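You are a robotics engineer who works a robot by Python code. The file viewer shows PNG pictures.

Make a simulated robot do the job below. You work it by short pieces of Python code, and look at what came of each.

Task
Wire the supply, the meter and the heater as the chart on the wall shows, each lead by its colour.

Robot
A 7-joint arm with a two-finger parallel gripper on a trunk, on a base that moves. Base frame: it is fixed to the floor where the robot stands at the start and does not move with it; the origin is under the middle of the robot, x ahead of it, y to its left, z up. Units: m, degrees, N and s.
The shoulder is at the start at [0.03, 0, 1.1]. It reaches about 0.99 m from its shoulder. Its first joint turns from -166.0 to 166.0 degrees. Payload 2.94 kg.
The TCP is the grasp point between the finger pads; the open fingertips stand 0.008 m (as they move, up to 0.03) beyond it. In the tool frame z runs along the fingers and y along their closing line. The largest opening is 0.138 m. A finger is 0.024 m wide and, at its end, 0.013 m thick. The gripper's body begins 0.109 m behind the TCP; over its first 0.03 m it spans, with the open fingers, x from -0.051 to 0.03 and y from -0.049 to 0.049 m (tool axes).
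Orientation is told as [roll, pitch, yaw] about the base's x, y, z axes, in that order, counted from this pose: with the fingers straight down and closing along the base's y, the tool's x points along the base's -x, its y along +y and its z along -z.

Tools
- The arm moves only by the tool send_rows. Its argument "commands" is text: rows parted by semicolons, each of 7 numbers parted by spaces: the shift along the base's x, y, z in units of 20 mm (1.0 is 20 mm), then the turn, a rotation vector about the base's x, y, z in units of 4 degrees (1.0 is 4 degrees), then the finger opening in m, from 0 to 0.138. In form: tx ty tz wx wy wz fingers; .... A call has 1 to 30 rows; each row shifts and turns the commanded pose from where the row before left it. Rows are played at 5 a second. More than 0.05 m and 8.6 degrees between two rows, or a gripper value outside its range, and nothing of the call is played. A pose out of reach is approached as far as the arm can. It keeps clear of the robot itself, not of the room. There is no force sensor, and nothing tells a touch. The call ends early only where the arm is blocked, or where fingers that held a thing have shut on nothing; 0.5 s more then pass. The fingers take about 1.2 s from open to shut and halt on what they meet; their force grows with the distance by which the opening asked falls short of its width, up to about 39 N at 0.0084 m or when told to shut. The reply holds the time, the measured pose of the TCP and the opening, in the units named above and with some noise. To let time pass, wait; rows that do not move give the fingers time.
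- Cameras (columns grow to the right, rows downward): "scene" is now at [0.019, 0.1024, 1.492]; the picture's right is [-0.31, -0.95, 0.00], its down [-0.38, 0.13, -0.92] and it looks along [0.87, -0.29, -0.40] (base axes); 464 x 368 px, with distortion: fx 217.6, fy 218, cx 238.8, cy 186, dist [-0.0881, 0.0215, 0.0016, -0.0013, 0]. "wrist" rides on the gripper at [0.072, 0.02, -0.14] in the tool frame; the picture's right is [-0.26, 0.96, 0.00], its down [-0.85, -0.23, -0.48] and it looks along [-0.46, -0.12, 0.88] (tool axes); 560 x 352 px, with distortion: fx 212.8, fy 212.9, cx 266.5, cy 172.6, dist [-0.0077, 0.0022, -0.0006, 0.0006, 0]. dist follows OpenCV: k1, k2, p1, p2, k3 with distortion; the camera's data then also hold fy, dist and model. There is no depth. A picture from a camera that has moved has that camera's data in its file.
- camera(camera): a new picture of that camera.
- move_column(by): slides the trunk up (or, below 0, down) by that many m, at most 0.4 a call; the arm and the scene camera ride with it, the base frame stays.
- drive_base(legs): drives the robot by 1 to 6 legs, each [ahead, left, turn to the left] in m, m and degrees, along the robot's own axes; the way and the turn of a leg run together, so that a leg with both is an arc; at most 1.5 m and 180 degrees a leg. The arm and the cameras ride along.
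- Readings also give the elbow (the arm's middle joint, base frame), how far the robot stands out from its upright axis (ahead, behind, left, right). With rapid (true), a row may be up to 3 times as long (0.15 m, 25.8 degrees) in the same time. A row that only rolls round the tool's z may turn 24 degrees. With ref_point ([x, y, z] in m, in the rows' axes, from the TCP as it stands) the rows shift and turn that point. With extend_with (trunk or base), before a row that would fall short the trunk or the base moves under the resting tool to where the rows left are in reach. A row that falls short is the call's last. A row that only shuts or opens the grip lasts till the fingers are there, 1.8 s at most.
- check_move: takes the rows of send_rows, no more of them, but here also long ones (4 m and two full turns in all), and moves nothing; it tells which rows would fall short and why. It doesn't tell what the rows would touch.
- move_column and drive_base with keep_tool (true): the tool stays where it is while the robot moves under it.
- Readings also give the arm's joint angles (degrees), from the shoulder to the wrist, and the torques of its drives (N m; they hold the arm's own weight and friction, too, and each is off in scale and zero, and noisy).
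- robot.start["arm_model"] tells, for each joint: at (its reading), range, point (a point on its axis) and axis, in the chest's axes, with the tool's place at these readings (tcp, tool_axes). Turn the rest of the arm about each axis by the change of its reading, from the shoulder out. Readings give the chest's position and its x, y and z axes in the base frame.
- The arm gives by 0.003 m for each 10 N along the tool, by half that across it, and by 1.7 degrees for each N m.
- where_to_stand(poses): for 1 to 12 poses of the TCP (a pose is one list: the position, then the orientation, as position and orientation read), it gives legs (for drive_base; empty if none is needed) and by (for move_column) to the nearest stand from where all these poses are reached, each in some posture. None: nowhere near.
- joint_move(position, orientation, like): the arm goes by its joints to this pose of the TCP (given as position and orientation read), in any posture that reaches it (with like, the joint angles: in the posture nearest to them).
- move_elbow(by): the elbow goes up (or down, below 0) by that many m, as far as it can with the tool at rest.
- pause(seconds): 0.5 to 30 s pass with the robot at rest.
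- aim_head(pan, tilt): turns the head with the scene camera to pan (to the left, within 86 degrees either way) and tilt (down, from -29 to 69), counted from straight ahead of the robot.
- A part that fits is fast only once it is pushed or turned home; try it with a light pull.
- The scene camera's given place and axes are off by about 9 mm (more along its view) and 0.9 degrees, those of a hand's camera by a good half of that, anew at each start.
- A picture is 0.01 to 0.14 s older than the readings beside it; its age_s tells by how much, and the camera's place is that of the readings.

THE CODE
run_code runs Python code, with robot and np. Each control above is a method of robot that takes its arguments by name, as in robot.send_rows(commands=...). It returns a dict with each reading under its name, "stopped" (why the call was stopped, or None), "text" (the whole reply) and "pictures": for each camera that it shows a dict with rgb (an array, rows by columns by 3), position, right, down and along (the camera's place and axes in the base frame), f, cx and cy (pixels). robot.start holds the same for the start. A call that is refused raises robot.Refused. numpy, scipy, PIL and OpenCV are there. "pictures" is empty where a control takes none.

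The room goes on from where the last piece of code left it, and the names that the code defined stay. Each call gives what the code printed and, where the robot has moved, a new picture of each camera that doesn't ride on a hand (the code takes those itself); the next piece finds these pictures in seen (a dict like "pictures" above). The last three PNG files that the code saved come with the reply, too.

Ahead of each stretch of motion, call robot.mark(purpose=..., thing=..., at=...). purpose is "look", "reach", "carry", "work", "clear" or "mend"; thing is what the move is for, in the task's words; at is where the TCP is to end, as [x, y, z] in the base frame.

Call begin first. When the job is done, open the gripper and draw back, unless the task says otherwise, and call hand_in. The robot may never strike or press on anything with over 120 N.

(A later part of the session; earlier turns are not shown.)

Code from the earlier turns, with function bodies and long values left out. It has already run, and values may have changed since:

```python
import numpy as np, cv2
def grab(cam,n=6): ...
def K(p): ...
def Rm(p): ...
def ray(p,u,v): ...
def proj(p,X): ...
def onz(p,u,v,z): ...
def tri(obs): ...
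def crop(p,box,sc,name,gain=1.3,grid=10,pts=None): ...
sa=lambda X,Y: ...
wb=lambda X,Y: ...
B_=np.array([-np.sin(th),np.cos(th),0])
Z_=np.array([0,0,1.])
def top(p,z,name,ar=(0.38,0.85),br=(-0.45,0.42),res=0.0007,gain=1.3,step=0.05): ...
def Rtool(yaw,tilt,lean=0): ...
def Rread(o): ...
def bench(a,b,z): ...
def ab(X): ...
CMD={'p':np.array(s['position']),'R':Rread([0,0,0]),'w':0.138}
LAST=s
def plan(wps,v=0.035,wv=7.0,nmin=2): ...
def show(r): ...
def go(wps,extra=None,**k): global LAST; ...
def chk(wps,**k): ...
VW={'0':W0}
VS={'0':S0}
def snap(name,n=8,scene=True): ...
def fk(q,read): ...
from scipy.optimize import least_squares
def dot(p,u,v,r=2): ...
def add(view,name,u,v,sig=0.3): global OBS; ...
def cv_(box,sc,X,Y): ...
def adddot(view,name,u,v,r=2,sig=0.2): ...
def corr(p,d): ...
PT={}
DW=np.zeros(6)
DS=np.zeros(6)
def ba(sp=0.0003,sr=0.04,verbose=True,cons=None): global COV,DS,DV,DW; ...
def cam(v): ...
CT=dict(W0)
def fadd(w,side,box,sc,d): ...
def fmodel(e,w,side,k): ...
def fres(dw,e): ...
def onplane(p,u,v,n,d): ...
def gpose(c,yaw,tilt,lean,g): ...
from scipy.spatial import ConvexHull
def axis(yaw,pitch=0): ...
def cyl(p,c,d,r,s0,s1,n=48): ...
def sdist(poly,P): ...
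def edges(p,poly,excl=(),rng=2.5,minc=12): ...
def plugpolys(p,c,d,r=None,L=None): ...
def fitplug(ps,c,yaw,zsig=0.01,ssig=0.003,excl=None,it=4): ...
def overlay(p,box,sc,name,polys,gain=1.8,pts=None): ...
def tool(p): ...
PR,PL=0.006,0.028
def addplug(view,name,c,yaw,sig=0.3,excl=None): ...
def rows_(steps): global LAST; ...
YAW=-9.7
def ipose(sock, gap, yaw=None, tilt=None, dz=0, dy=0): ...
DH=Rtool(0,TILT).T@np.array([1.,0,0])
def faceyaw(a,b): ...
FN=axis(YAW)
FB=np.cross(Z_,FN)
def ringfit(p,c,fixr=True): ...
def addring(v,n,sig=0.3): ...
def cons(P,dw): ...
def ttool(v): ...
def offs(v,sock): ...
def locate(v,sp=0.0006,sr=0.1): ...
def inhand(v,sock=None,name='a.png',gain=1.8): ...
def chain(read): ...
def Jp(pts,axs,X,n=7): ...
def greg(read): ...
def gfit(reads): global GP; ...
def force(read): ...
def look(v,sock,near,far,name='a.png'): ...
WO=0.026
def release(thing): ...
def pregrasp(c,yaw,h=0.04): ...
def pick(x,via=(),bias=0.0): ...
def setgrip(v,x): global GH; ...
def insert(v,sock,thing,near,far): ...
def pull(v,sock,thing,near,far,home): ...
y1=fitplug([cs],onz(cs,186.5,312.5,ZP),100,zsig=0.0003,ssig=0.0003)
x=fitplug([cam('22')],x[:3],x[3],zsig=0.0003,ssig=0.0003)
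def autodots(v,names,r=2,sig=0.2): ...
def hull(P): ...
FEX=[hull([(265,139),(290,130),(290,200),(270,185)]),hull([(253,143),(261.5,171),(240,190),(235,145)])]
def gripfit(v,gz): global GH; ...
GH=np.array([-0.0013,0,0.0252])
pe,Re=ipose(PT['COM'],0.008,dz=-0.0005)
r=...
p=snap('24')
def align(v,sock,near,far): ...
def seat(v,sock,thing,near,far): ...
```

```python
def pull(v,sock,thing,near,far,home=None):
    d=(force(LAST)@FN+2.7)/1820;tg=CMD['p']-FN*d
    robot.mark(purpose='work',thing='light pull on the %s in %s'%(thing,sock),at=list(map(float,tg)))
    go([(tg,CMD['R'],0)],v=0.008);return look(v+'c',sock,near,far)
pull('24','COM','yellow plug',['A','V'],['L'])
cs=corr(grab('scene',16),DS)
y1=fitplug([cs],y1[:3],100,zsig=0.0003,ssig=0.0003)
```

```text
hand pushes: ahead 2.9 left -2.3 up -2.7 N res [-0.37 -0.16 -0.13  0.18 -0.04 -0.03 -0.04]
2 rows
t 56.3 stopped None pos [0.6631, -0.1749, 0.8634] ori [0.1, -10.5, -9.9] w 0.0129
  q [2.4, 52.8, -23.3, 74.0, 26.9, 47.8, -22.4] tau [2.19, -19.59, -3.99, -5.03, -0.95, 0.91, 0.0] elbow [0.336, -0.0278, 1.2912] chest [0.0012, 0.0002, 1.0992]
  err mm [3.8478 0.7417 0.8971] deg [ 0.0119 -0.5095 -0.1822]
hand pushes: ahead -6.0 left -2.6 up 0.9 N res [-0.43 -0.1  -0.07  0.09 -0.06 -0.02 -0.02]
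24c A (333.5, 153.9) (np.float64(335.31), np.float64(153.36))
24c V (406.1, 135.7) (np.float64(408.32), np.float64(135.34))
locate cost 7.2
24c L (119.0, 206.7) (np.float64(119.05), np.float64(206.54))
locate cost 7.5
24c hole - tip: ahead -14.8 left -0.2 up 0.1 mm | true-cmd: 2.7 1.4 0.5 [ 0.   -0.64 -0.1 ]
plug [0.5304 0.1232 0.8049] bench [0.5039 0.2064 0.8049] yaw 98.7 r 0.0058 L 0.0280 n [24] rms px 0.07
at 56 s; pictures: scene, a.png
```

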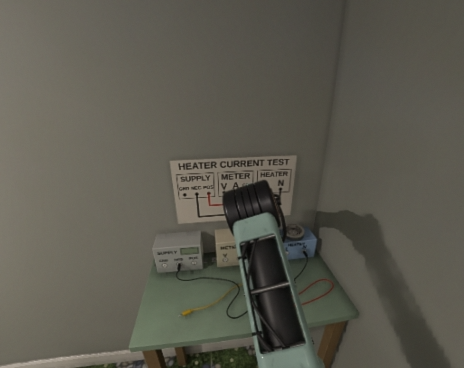

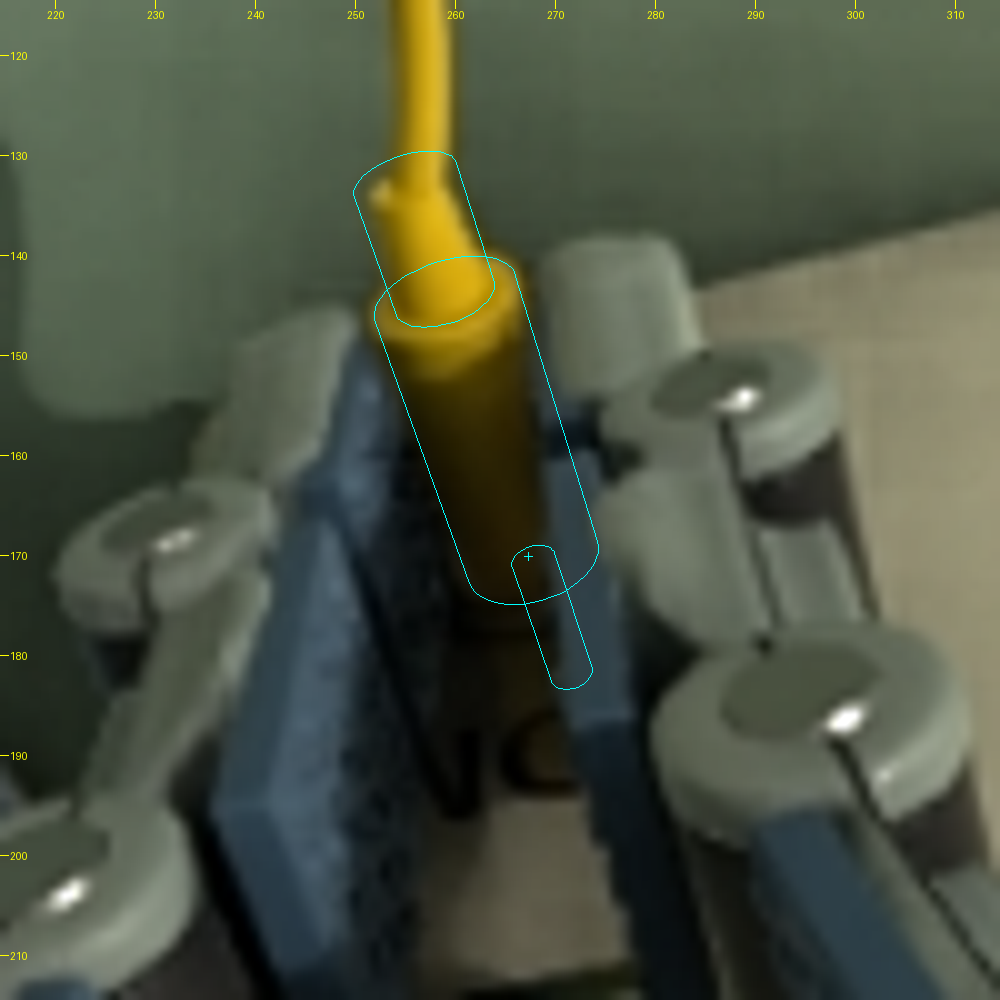

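```python
pg,Rg,pre=pregrasp(y1[:3],99.5)
up=release('yellow plug in COM')
p=snap('25',scene=False);inhand('25','COM','c.png',2.0)
robot.mark(purpose='reach',thing='yellow lead, second plug',at=list(map(float,pg)))
r=go([up,(bench(0.60,0.04,0.935),Rtool(35,10),WO),(pre,Rg,WO)],v=0.042,wv=7.5)
p=snap('26',scene=False);autodots('26',['GND']);locate('26');autodots('26',['POS']);locate('26')
x=fitplug([cam('26')],y1[:3],99.5,zsig=0.0003,ssig=0.0003,it=6)
t,R=ttool('26');print('true-cmd',(t-CMD['p'])*1e3)
overlay(cam('26'),(0,0,560,352),2,'a.png',plugpolys(cam('26'),x[:3],axis(x[3]))[:1],gain=1.3,pts=proj(cam('26'),[PT[k] for k in('GND','POS')]))
overlay(cam('26'),(195,95,335,215),8,'b.png',plugpolys(cam('26'),x[:3],axis(x[3])),gain=1.4)
```

```text
t 56.9 stopped None pos [0.6593, -0.1758, 0.8616] ori [0.2, -10.1, -9.8] w 0.0258
  q [2.6, 52.8, -23.3, 74.2, 26.8, 48.1, -22.6] tau [-0.06, -20.41, -2.62, -7.8, -0.11, -0.15, 0.03] elbow [0.3361, -0.0263, 1.2944] chest [0.0007, 0.0001, 1.0992]
  err mm [ 0.0478 -0.1583 -0.9029] deg [ 0.1772 -0.1319 -0.0651]
21 rows
t 61.5 stopped None pos [0.5341, 0.112, 0.8685] ori [0.0, -9.9, 99.5] w 0.0258
  q [-4.0, 37.7, 4.5, 98.2, 10.0, 45.0, -99.1] tau [0.57, -17.79, 1.0, -6.72, 0.14, 0.12, -0.02] elbow [0.2764, 0.0224, 1.3651] chest [0.0005, 0.0009, 1.0997]
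  err mm [ 1.5747  1.5227 -0.6397] deg [-0.0986 -0.0165 -0.    ]
26 GND (75.2, 228.6) (np.float64(77.57), np.float64(229.32))
locate cost 7.0
locate cost 7.0
plug [0.5299 0.1244 0.8049] bench [0.5032 0.2075 0.8049] yaw 99.4 r 0.0061 L 0.0280 n [79] rms px 0.14
true-cmd [ 0.7184  1.9491 -1.0653]
at 62 s; pictures: scene, c.png, a.png, b.png
```

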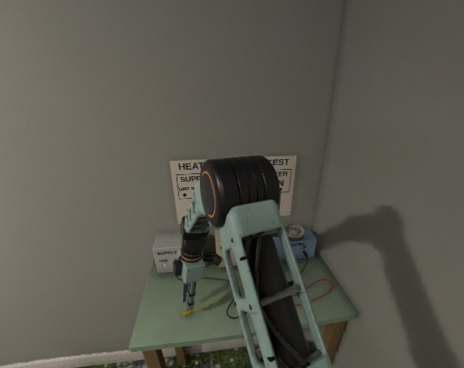

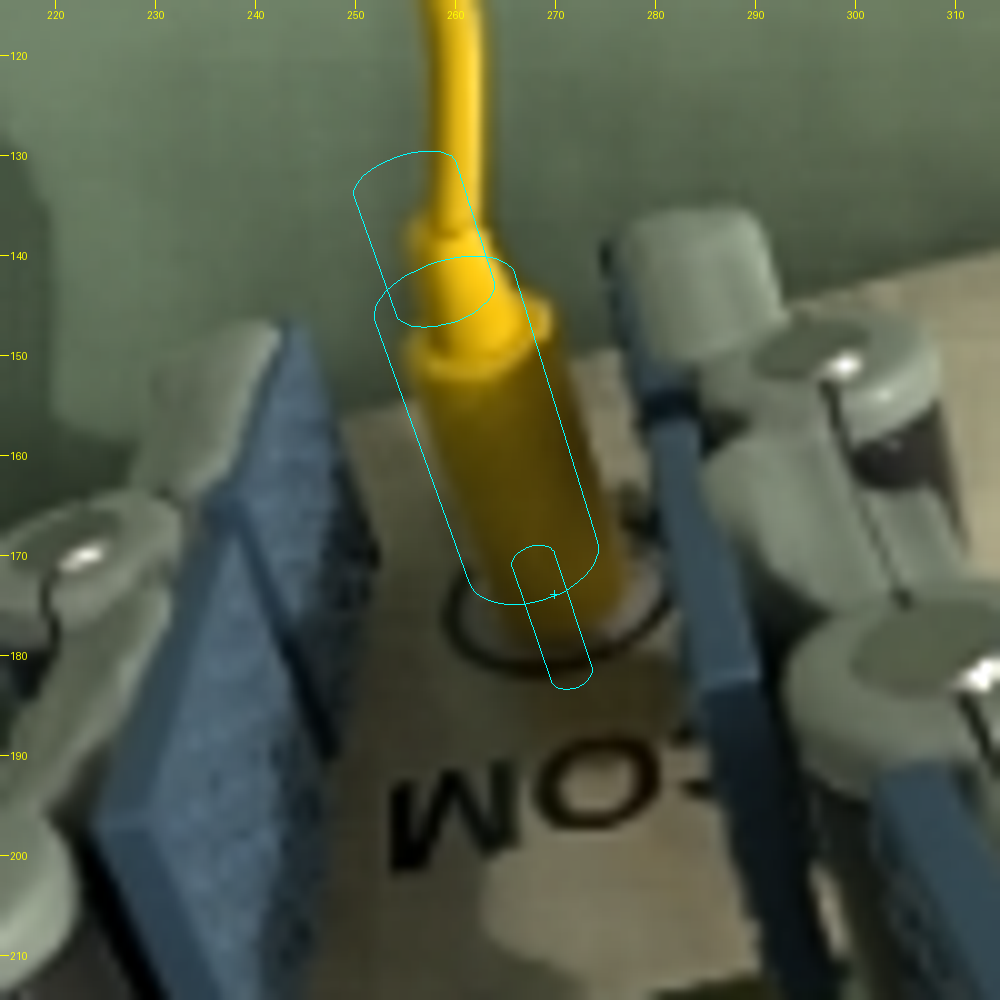

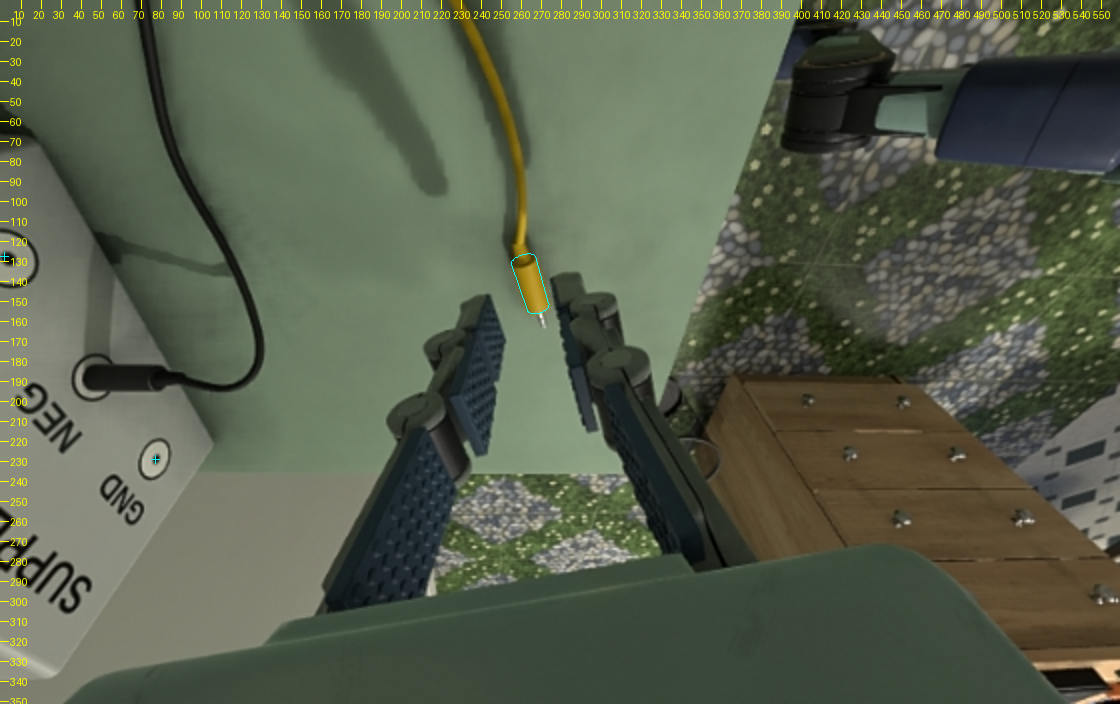

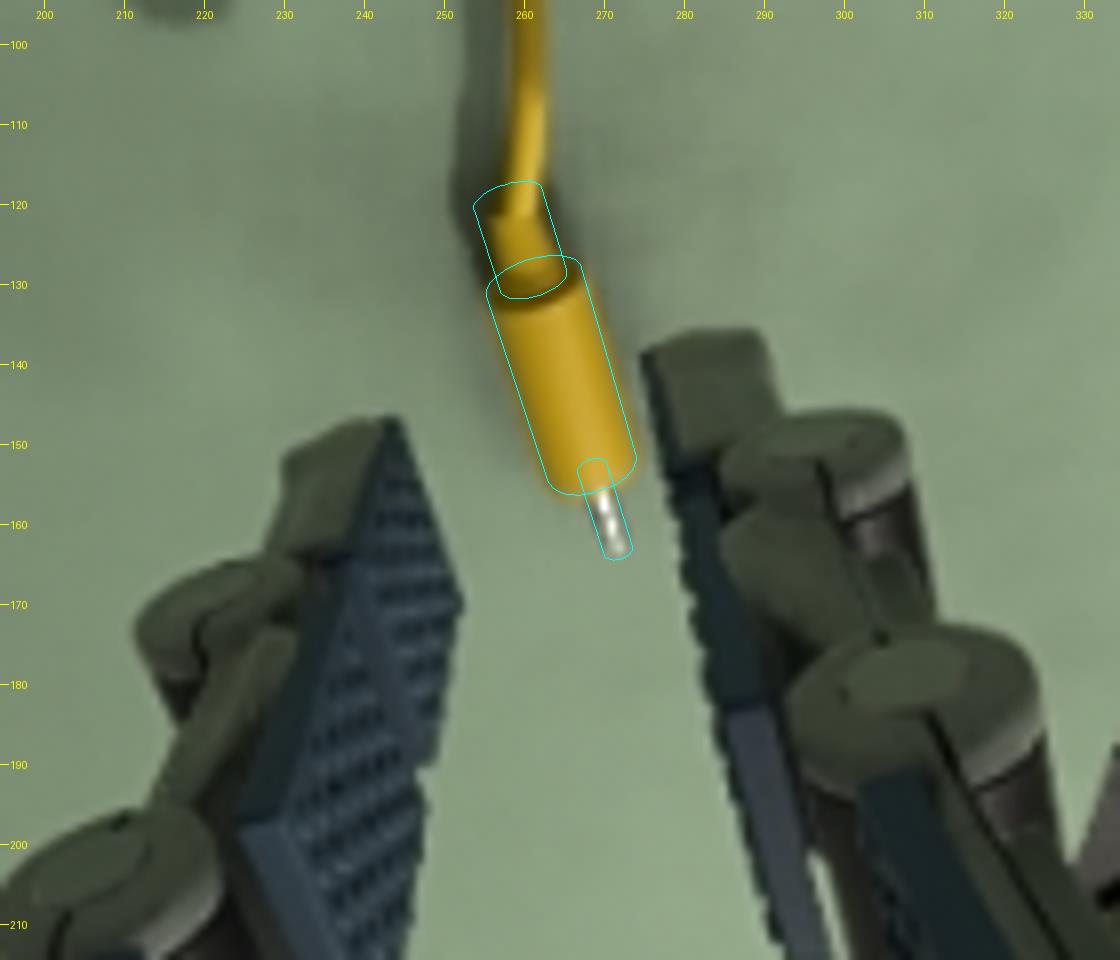

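```python
xx=x.copy();xx[:2]-=0.5*(t-CMD['p'])[:2]
r=pick(xx,bias=0.0004)
p=snap('27',scene=False);autodots('27',['GND']);locate('27');setgrip('27',x);GH=gripfit('27',max(0.0253,GH[2]));inhand('27',name='c.png',gain=1.5)
assert 0.011<r['width']<0.0145 and CMD['w']==0 and -0.004<GH[0]<0.0005
pe,Re=ipose(PT['L'],0.008,dz=-0.0007)
robot.mark(purpose='carry',thing='yellow lead to the heater L socket',at=list(map(float,pe)))
r=go([(CMD['p']+Z_*0.04-B_*0.015,Rtool(92,10),0),(bench(0.525,0.02,0.915),Rtool(45,10),0),(bench(0.585,-0.16,0.895),Rtool(0,10),0)],v=0.034,wv=7.5)
p=snap('28');force(r)
crop(p,(0,0,560,352),2,'b.png',grid=20,gain=1.4)
crop(VS['28'],(140,215,340,335),6,'a.png')
```

```text
5 rows
t 63.7 stopped None pos [0.5314, 0.117, 0.8299] ori [0.0, -10.1, 99.4] w 0.0127
  q [-4.0, 41.8, 5.2, 98.9, 10.1, 40.1, -99.3] tau [0.82, -16.83, 0.81, -5.74, -0.03, 0.11, -0.06] elbow [0.295, 0.0225, 1.3471] chest [0.0003, 0.0009, 1.0997]
  err mm [ 0.8645 -0.5877 -0.2489] deg [ 0.0987  0.0164 -0.0206]
hand pushes: ahead -0.1 left -0.9 up -1.3 N res [ 0.   -0.18 -0.01  0.12  0.01 -0.02 -0.02]
27 GND (46.5, 257.4) (np.float64(45.8), np.float64(259.3))
locate cost 4.1
plug in tool [-0.0035 -0.0011  0.0268]
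27 grip fit gx -0.0038 n 9
16 rows
t 67.4 stopped None pos [0.5509, -0.2514, 0.8948] ori [0.1, -9.9, -0.1] w 0.0127
  q [11.9, 39.8, -22.7, 92.6, 27.9, 44.2, -47.8] tau [0.41, -18.2, -1.89, -7.34, 0.1, -0.27, -0.08] elbow [0.2777, -0.0647, 1.3535] chest [-0.0006, -0.0002, 1.0988]
  err mm [-0.9937  0.0723 -0.2   ] deg [ 0.0986  0.0999 -0.0827]
hand pushes: ahead -0.2 left -0.2 up 0.8 N res [-0.2  -0.23 -0.08  0.19 -0.02 -0.04 -0.05]
at 67 s; pictures: scene, c.png, b.png, a.png
```

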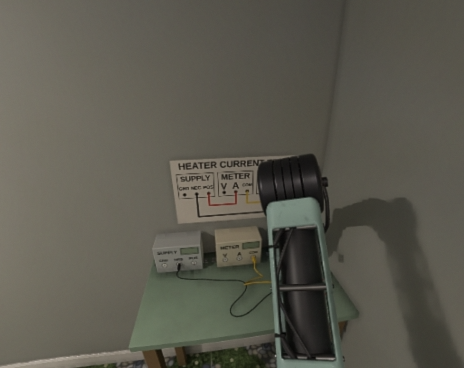

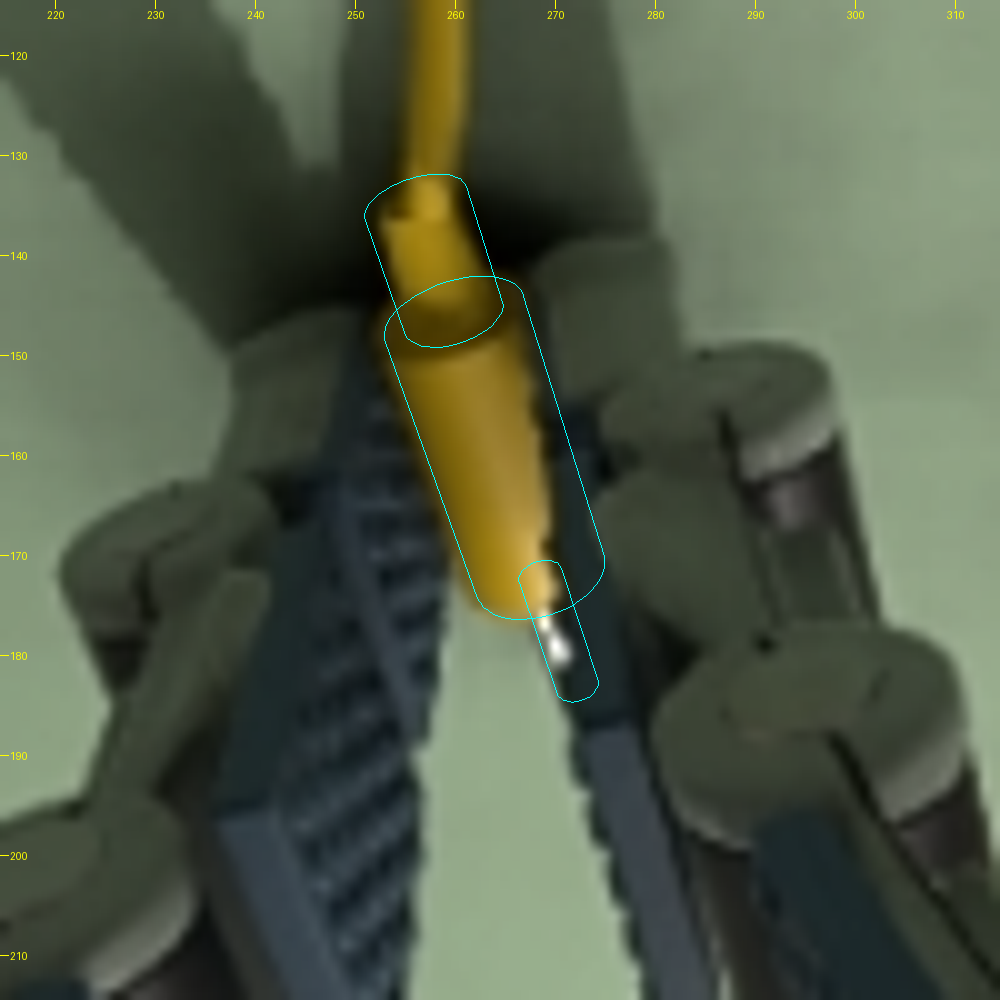

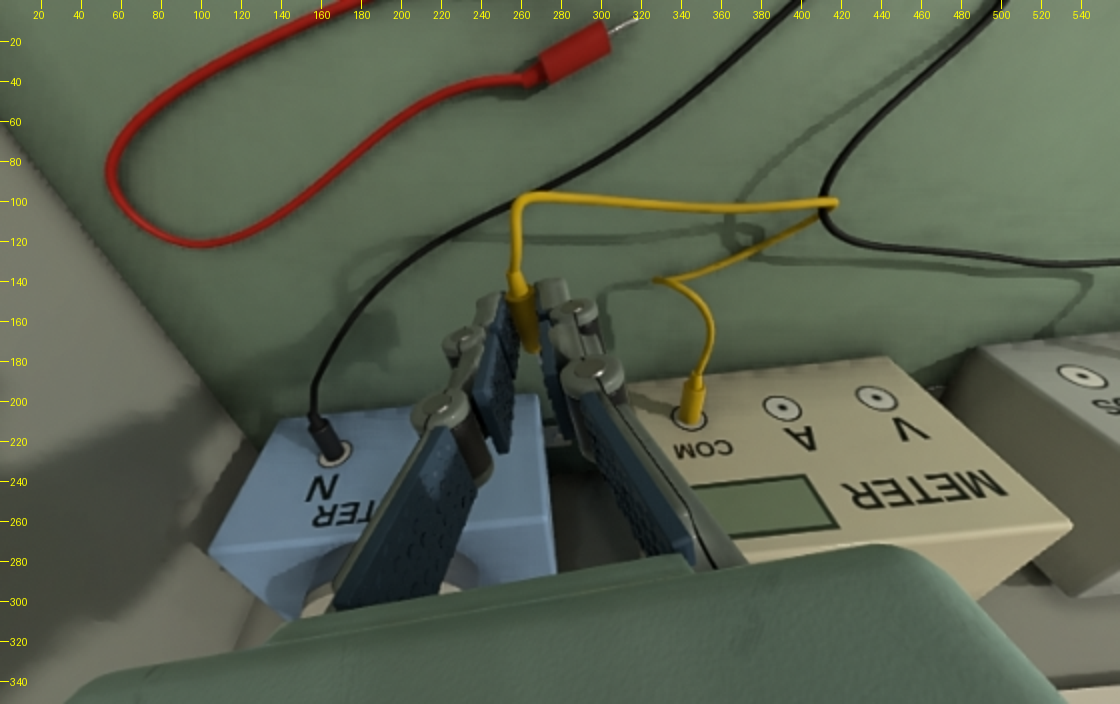

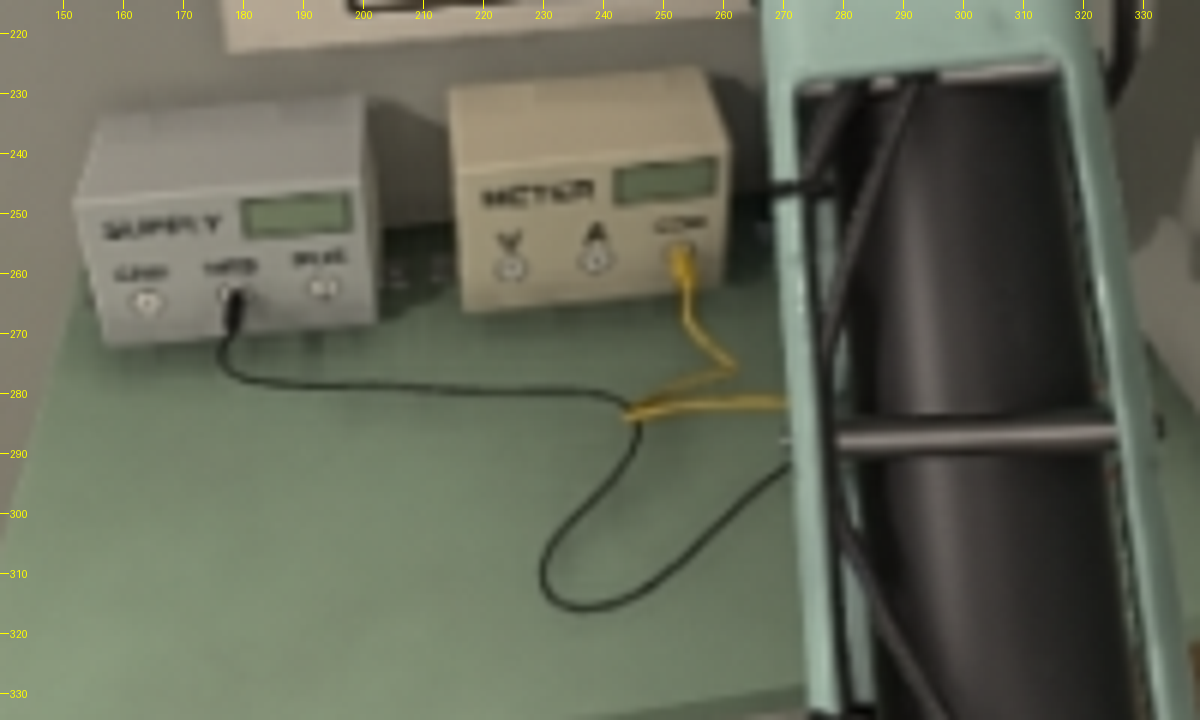

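```python
GH=gripfit('28',0.0260)
pe,Re=ipose(PT['L'],0.008,dz=-0.0007)
r=go([(pe-FN*0.025+Z_*0.008+FB*0.006,Rtool(YAW+1,10),0),(pe,Re,0)],v=0.025)
p=snap('29');force(r)
autodots('29',['A','V'],3,0.3);locate('29');addring('29','L',0.2);locate('29');offs('29','L')
inhand('29','L',gain=1.5)
crop(p,(0,0,560,352),2,'b.png',grid=20,gain=1.4,pts=proj(cam('29'),[PT[k] for k in('A','V','L','N','COM')]))
crop(VS['29'],(140,215,340,335),6,'c.png')
```

```text
28 grip fit gx -0.0032 n 9
6 rows
t 69.1 stopped None pos [0.6136, -0.3172, 0.8631] ori [-0.2, -10.2, -9.8] w 0.0127
  q [16.6, 54.5, -24.0, 70.7, 29.7, 50.8, -37.2] tau [0.58, -21.41, -2.14, -7.18, 0.1, -0.31, -0.07] elbow [0.3238, -0.1026, 1.2832] chest [-0.0005, -0.0002, 1.0989]
  err mm [ 1.116   1.2751 -0.1593] deg [-0.2279 -0.1638 -0.1351]
hand pushes: ahead -0.1 left -0.1 up -0.0 N res [ 0.03 -0.62  0.08  0.45  0.   -0.05 -0.04]
29 A (514.9, 133.0) (np.float64(514.59), np.float64(134.1))
locate cost 1.2
ring off mm [-0.2033  0.363  10.4008] n 25 rms mm 0.04
29 L [273.5936 190.1813]
locate cost 1.8
29 hole - tip: ahead 8.5 left -0.7 up 0.6 mm | true-cmd: -0.6 0.8 -0.1 [-0.12 -0.27 -0.09]
at 69 s; pictures: scene, a.png, b.png, c.png
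```

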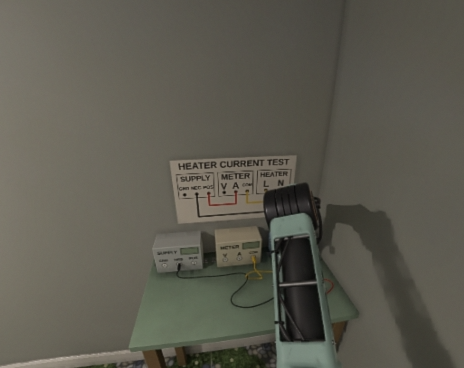

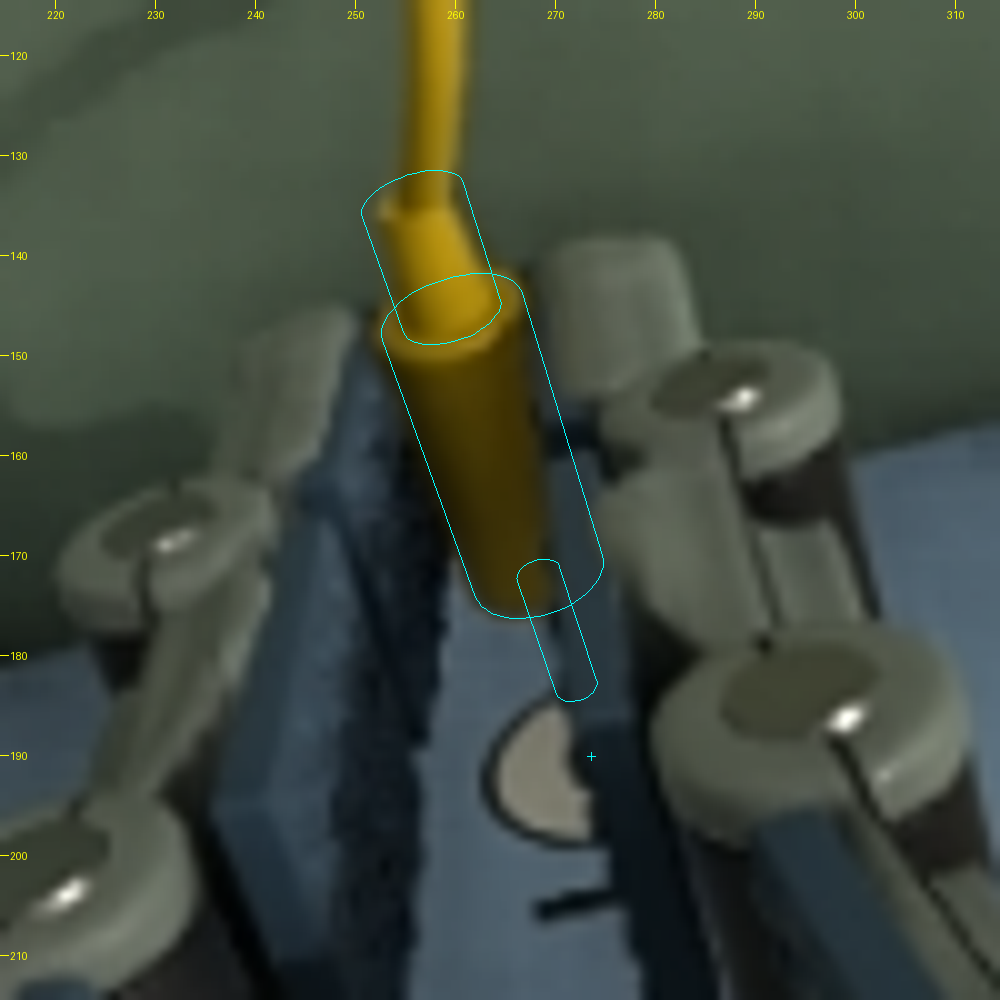

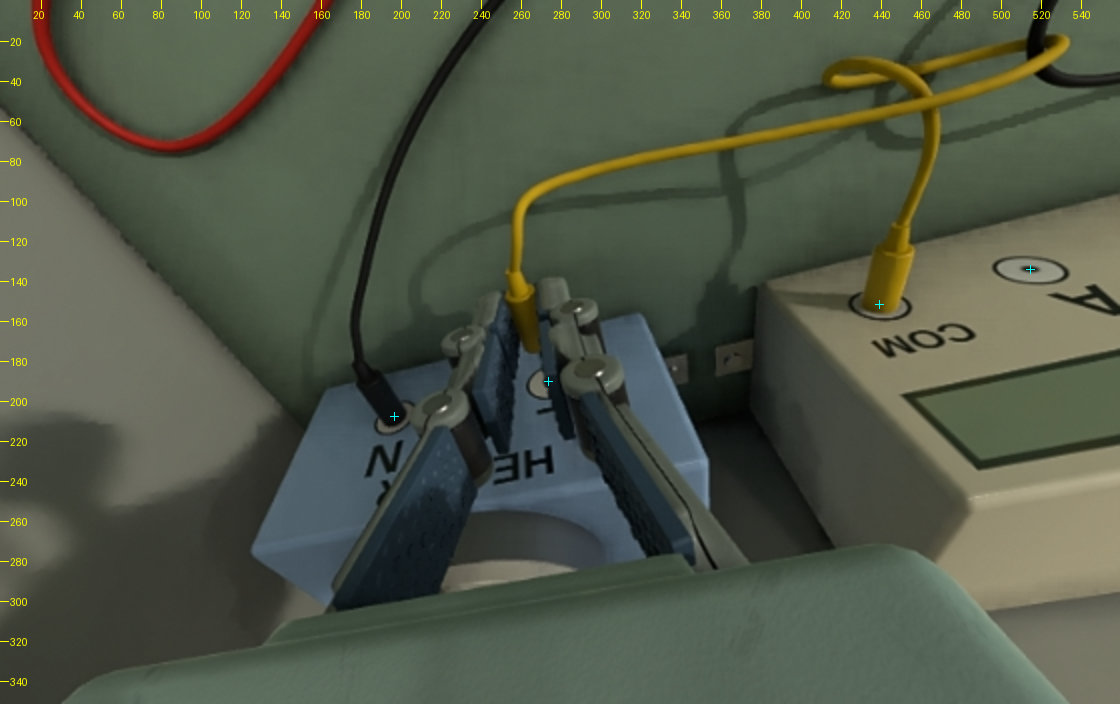

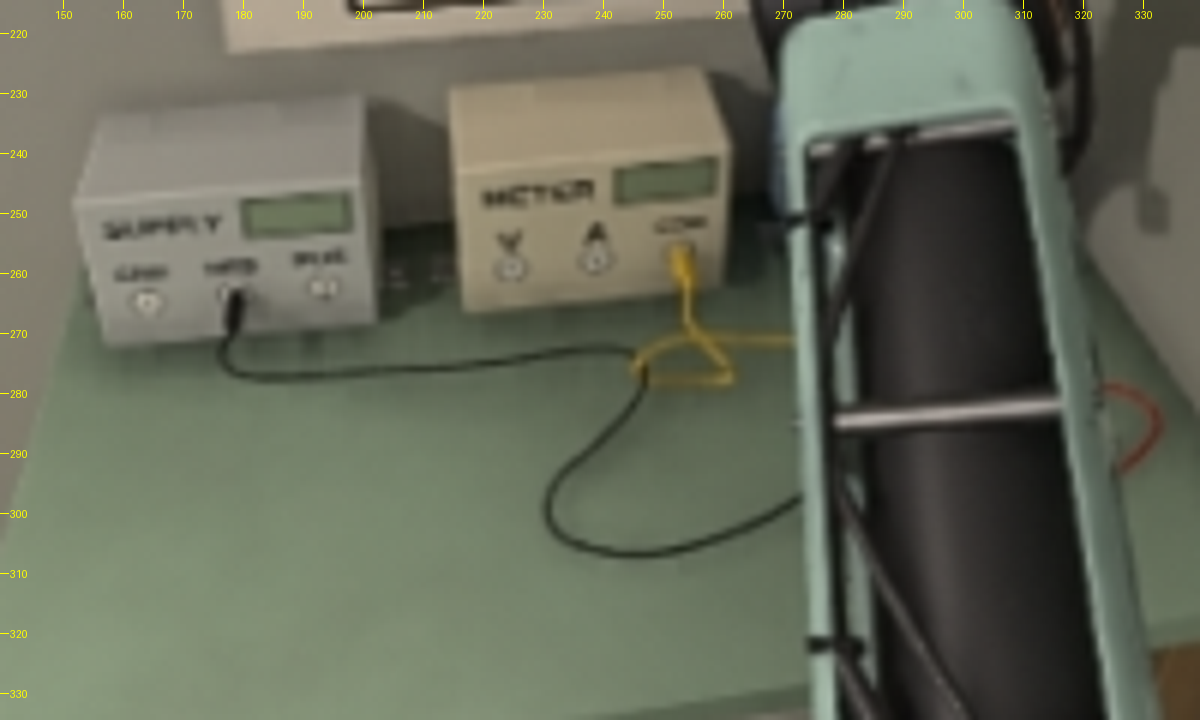

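```python
def pull(v,sock,thing,near,far,home=None):
    d=(force(LAST)@FN+2.7)/1900;tg=CMD['p']-FN*d
    robot.mark(purpose='work',thing='light pull on the %s in %s'%(thing,sock),at=list(map(float,tg)))
    go([(tg,CMD['R'],0)],v=0.008);return look(v+'c',sock,near,far,'c.png')
home=insert('29','L','yellow plug',['A'],[])
if '29b' in VW and offs('29b','L')@FN<-0.0138: pull('29','L','yellow plug',['A'],[])
```

```text
29 hole - tip: ahead 8.5 left -0.7 up 0.6 mm | true-cmd: -0.6 0.8 -0.1 [-0.12 -0.27 -0.09]
5 rows
t 70.4 stopped None pos [0.6265, -0.3214, 0.8632] ori [-0.2, -10.0, -9.8] w 0.0127
  q [16.9, 57.1, -24.1, 65.5, 29.3, 53.3, -35.4] tau [-0.13, -21.4, -1.57, -8.76, 0.52, -1.2, -0.09] elbow [0.3316, -0.107, 1.2645] chest [-0.0011, -0.0, 1.0989]
  err mm [-1.4097  0.1552  0.0338] deg [-0.1941  0.0334 -0.1347]
hand pushes: ahead 4.0 left -0.4 up -1.8 N res [ 0.02 -0.17  0.02  0.12 -0.02 -0.03 -0.06]
29a A (525.0, 117.4) (np.float64(523.93), np.float64(118.08))
locate cost 0.8
29a hole - tip: ahead -6.2 left -0.4 up 0.8 mm | true-cmd: -1.6 0.9 -0.1 [-0.14 -0.13 -0.15]
hand pushes: ahead 4.0 left -0.4 up -1.8 N res [ 0.02 -0.17  0.02  0.12 -0.02 -0.03 -0.06]
5 rows
t 71.7 stopped None pos [0.6381, -0.3237, 0.8637] ori [0.0, -9.5, -9.8] w 0.0127
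  q [17.5, 59.6, -24.1, 60.5, 28.8, 56.3, -33.8] tau [-1.39, -22.37, -0.67, -13.08, 1.63, -4.37, 0.02] elbow [0.3367, -0.1117, 1.2584] chest [-0.0016, 0.001, 1.1003]
  err mm [-6.5667  0.7196  0.5338] deg [ 0.0847  0.4928 -0.1   ]
hand pushes: ahead 16.4 left -2.6 up -5.2 N res [-0.09  0.19  0.05 -0.19 -0.04  0.01 -0.01]
29b A (525.0, 108.8) (np.float64(527.74), np.float64(107.09))
locate cost 4.7
29b hole - tip: ahead -14.9 left -0.4 up 0.0 mm | true-cmd: -9.6 0.9 1.0 [ 0.04  0.36 -0.17]
29b hole - tip: ahead -14.9 left -0.4 up 0.0 mm | true-cmd: -9.6 0.9 1.0 [ 0.04  0.36 -0.17]
hand pushes: ahead 16.4 left -2.6 up -5.2 N res [-0.09  0.19  0.05 -0.19 -0.04  0.01 -0.01]
3 rows
t 72.6 stopped None pos [0.6378, -0.3236, 0.8634] ori [-0.1, -10.2, -9.7] w 0.0127
  q [17.4, 58.4, -23.8, 62.7, 29.1, 54.6, -34.7] tau [1.64, -20.67, -2.9, -6.53, -0.42, 0.03, -0.06] elbow [0.3353, -0.1101, 1.2603] chest [-0.0004, 0.0009, 1.0987]
  err mm [ 3.051  -0.8757  0.2338] deg [-0.1307 -0.1806 -0.0175]
hand pushes: ahead -1.9 left -1.2 up -1.1 N res [-0.05 -0.19  0.02  0.13 -0.03 -0.03 -0.05]
29c A (524.9, 109.0) (np.float64(527.82), np.float64(107.5))
locate cost 4.8
29c hole - tip: ahead -15.3 left -0.8 up -0.0 mm | true-cmd: 0.5 1.3 0.7 [-0.17 -0.17 -0.07]
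at 73 s; pictures: scene, b.png, a.png, c.png
```

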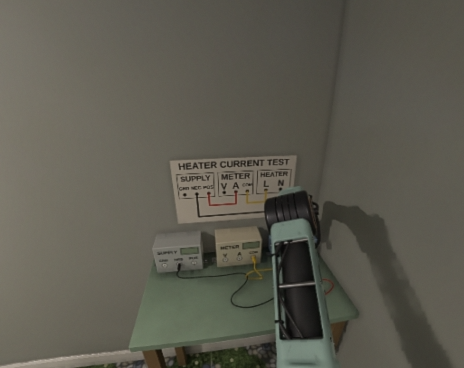

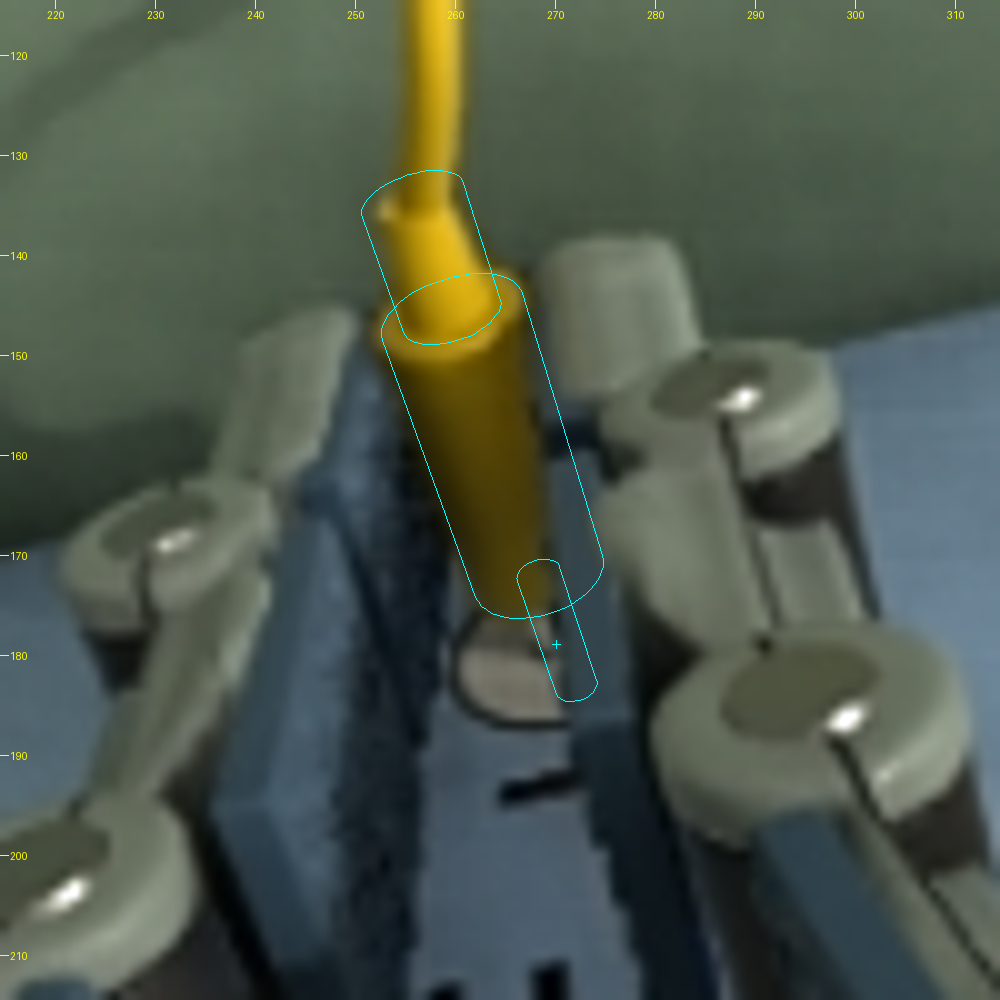

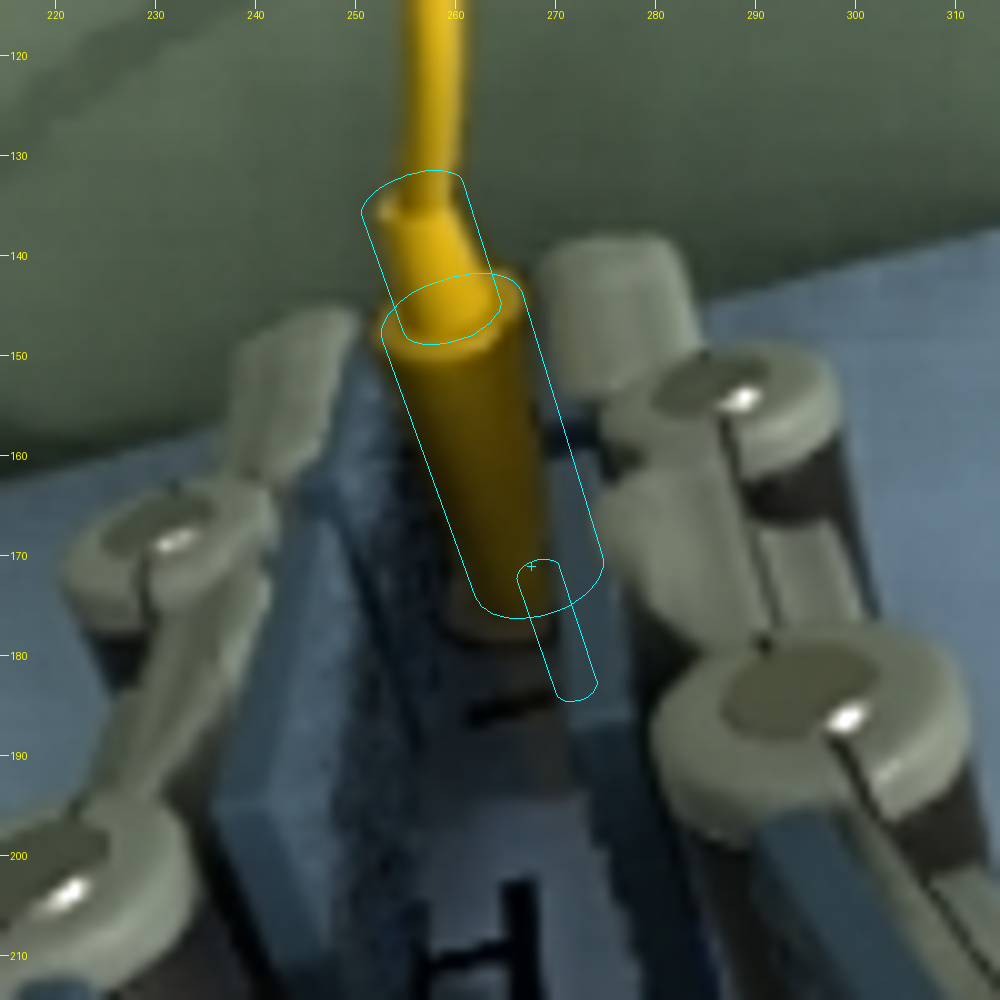

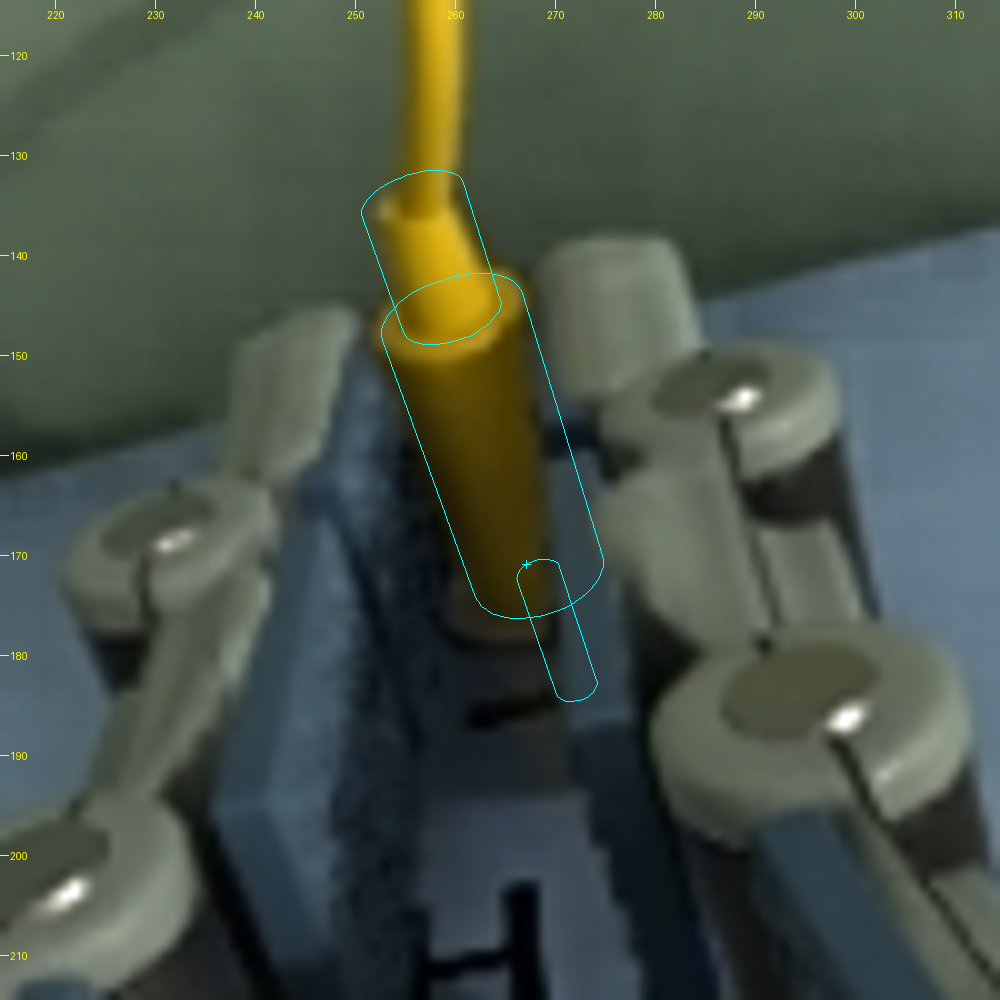

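```python
pg,Rg,pre=pregrasp(PT['r1'],100)
up=release('yellow plug in L')
p=snap('30',scene=False);inhand('30','L','c.png',2.0)
robot.mark(purpose='reach',thing='red lead, far plug',at=list(map(float,pg)))
r=go([up,(bench(0.585,-0.17,0.915),Rtool(45,10),WO),(pre,Rg,WO)],v=0.035,wv=8)
p=snap('31',scene=False);autodots('31',['A','V'],3);locate('31');autodots('31',['POS']);locate('31')
x=fitplug([cam('31')],PT['r1'],100,zsig=0.0003,ssig=0.0003,it=6)
t,R=ttool('31');print('true-cmd',(t-CMD['p'])*1e3)
overlay(cam('31'),(0,0,560,352),2,'a.png',plugpolys(cam('31'),x[:3],axis(x[3]))[:1],gain=1.3,pts=proj(cam('31'),[PT[k] for k in('A','V','POS')]))
def feet(v,x,w):
    pg,Rg,_=pregrasp(x[:3],x[3]);return [proj(cam(v),[pg+Rg@np.array([a,sg*(w/2+b),0.029]) for a,b in((.012,0),(.012,.013),(-.012,.013),(-.012,0))]) for sg in(-1,1)]
overlay(cam('31'),(175,75,335,215),7,'b.png',plugpolys(cam('31'),x[:3],axis(x[3]))+feet('31',x,WO),gain=1.4)
```

```text
t 73.5 stopped None pos [0.6339, -0.325, 0.8622] ori [0.0, -10.2, -9.7] w 0.0253
  q [17.5, 58.3, -23.7, 63.0, 29.1, 54.3, -34.9] tau [-0.09, -21.59, -2.39, -8.36, 0.0, -0.11, 0.04] elbow [0.3358, -0.1088, 1.2618] chest [-0.0007, 0.0008, 1.0987]
  err mm [-0.849  -2.2757 -0.9662] deg [-0.0337 -0.1971  0.    ]
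21 rows
t 78.0 stopped None pos [0.4785, -0.2185, 0.8678] ori [-0.2, -9.9, 100.3] w 0.0253
  q [30.4, 39.3, 0.3, 95.2, 9.4, 52.2, -136.5] tau [0.47, -17.41, 0.71, -6.91, 0.03, 0.26, -0.01] elbow [0.2499, -0.1272, 1.3584] chest [0.0, -0.0004, 1.1011]
  err mm [ 0.1125  0.6988 -1.2316] deg [-0.0637 -0.2115  0.2654]
31 A (87.7, 240.8) (np.float64(88.61), np.float64(241.52))
31 V (107.0, 267.4) (np.float64(107.67), np.float64(268.13))
locate cost 2.6
locate cost 2.6
plug [ 0.4757 -0.2052  0.8048] bench [ 0.5024 -0.1265  0.8048] yaw 99.6 r 0.0063 L 0.0276 n [79] rms px 0.12
true-cmd [-0.0654 -0.2317 -0.6079]
at 78 s; pictures: scene, c.png, a.png, b.png
```

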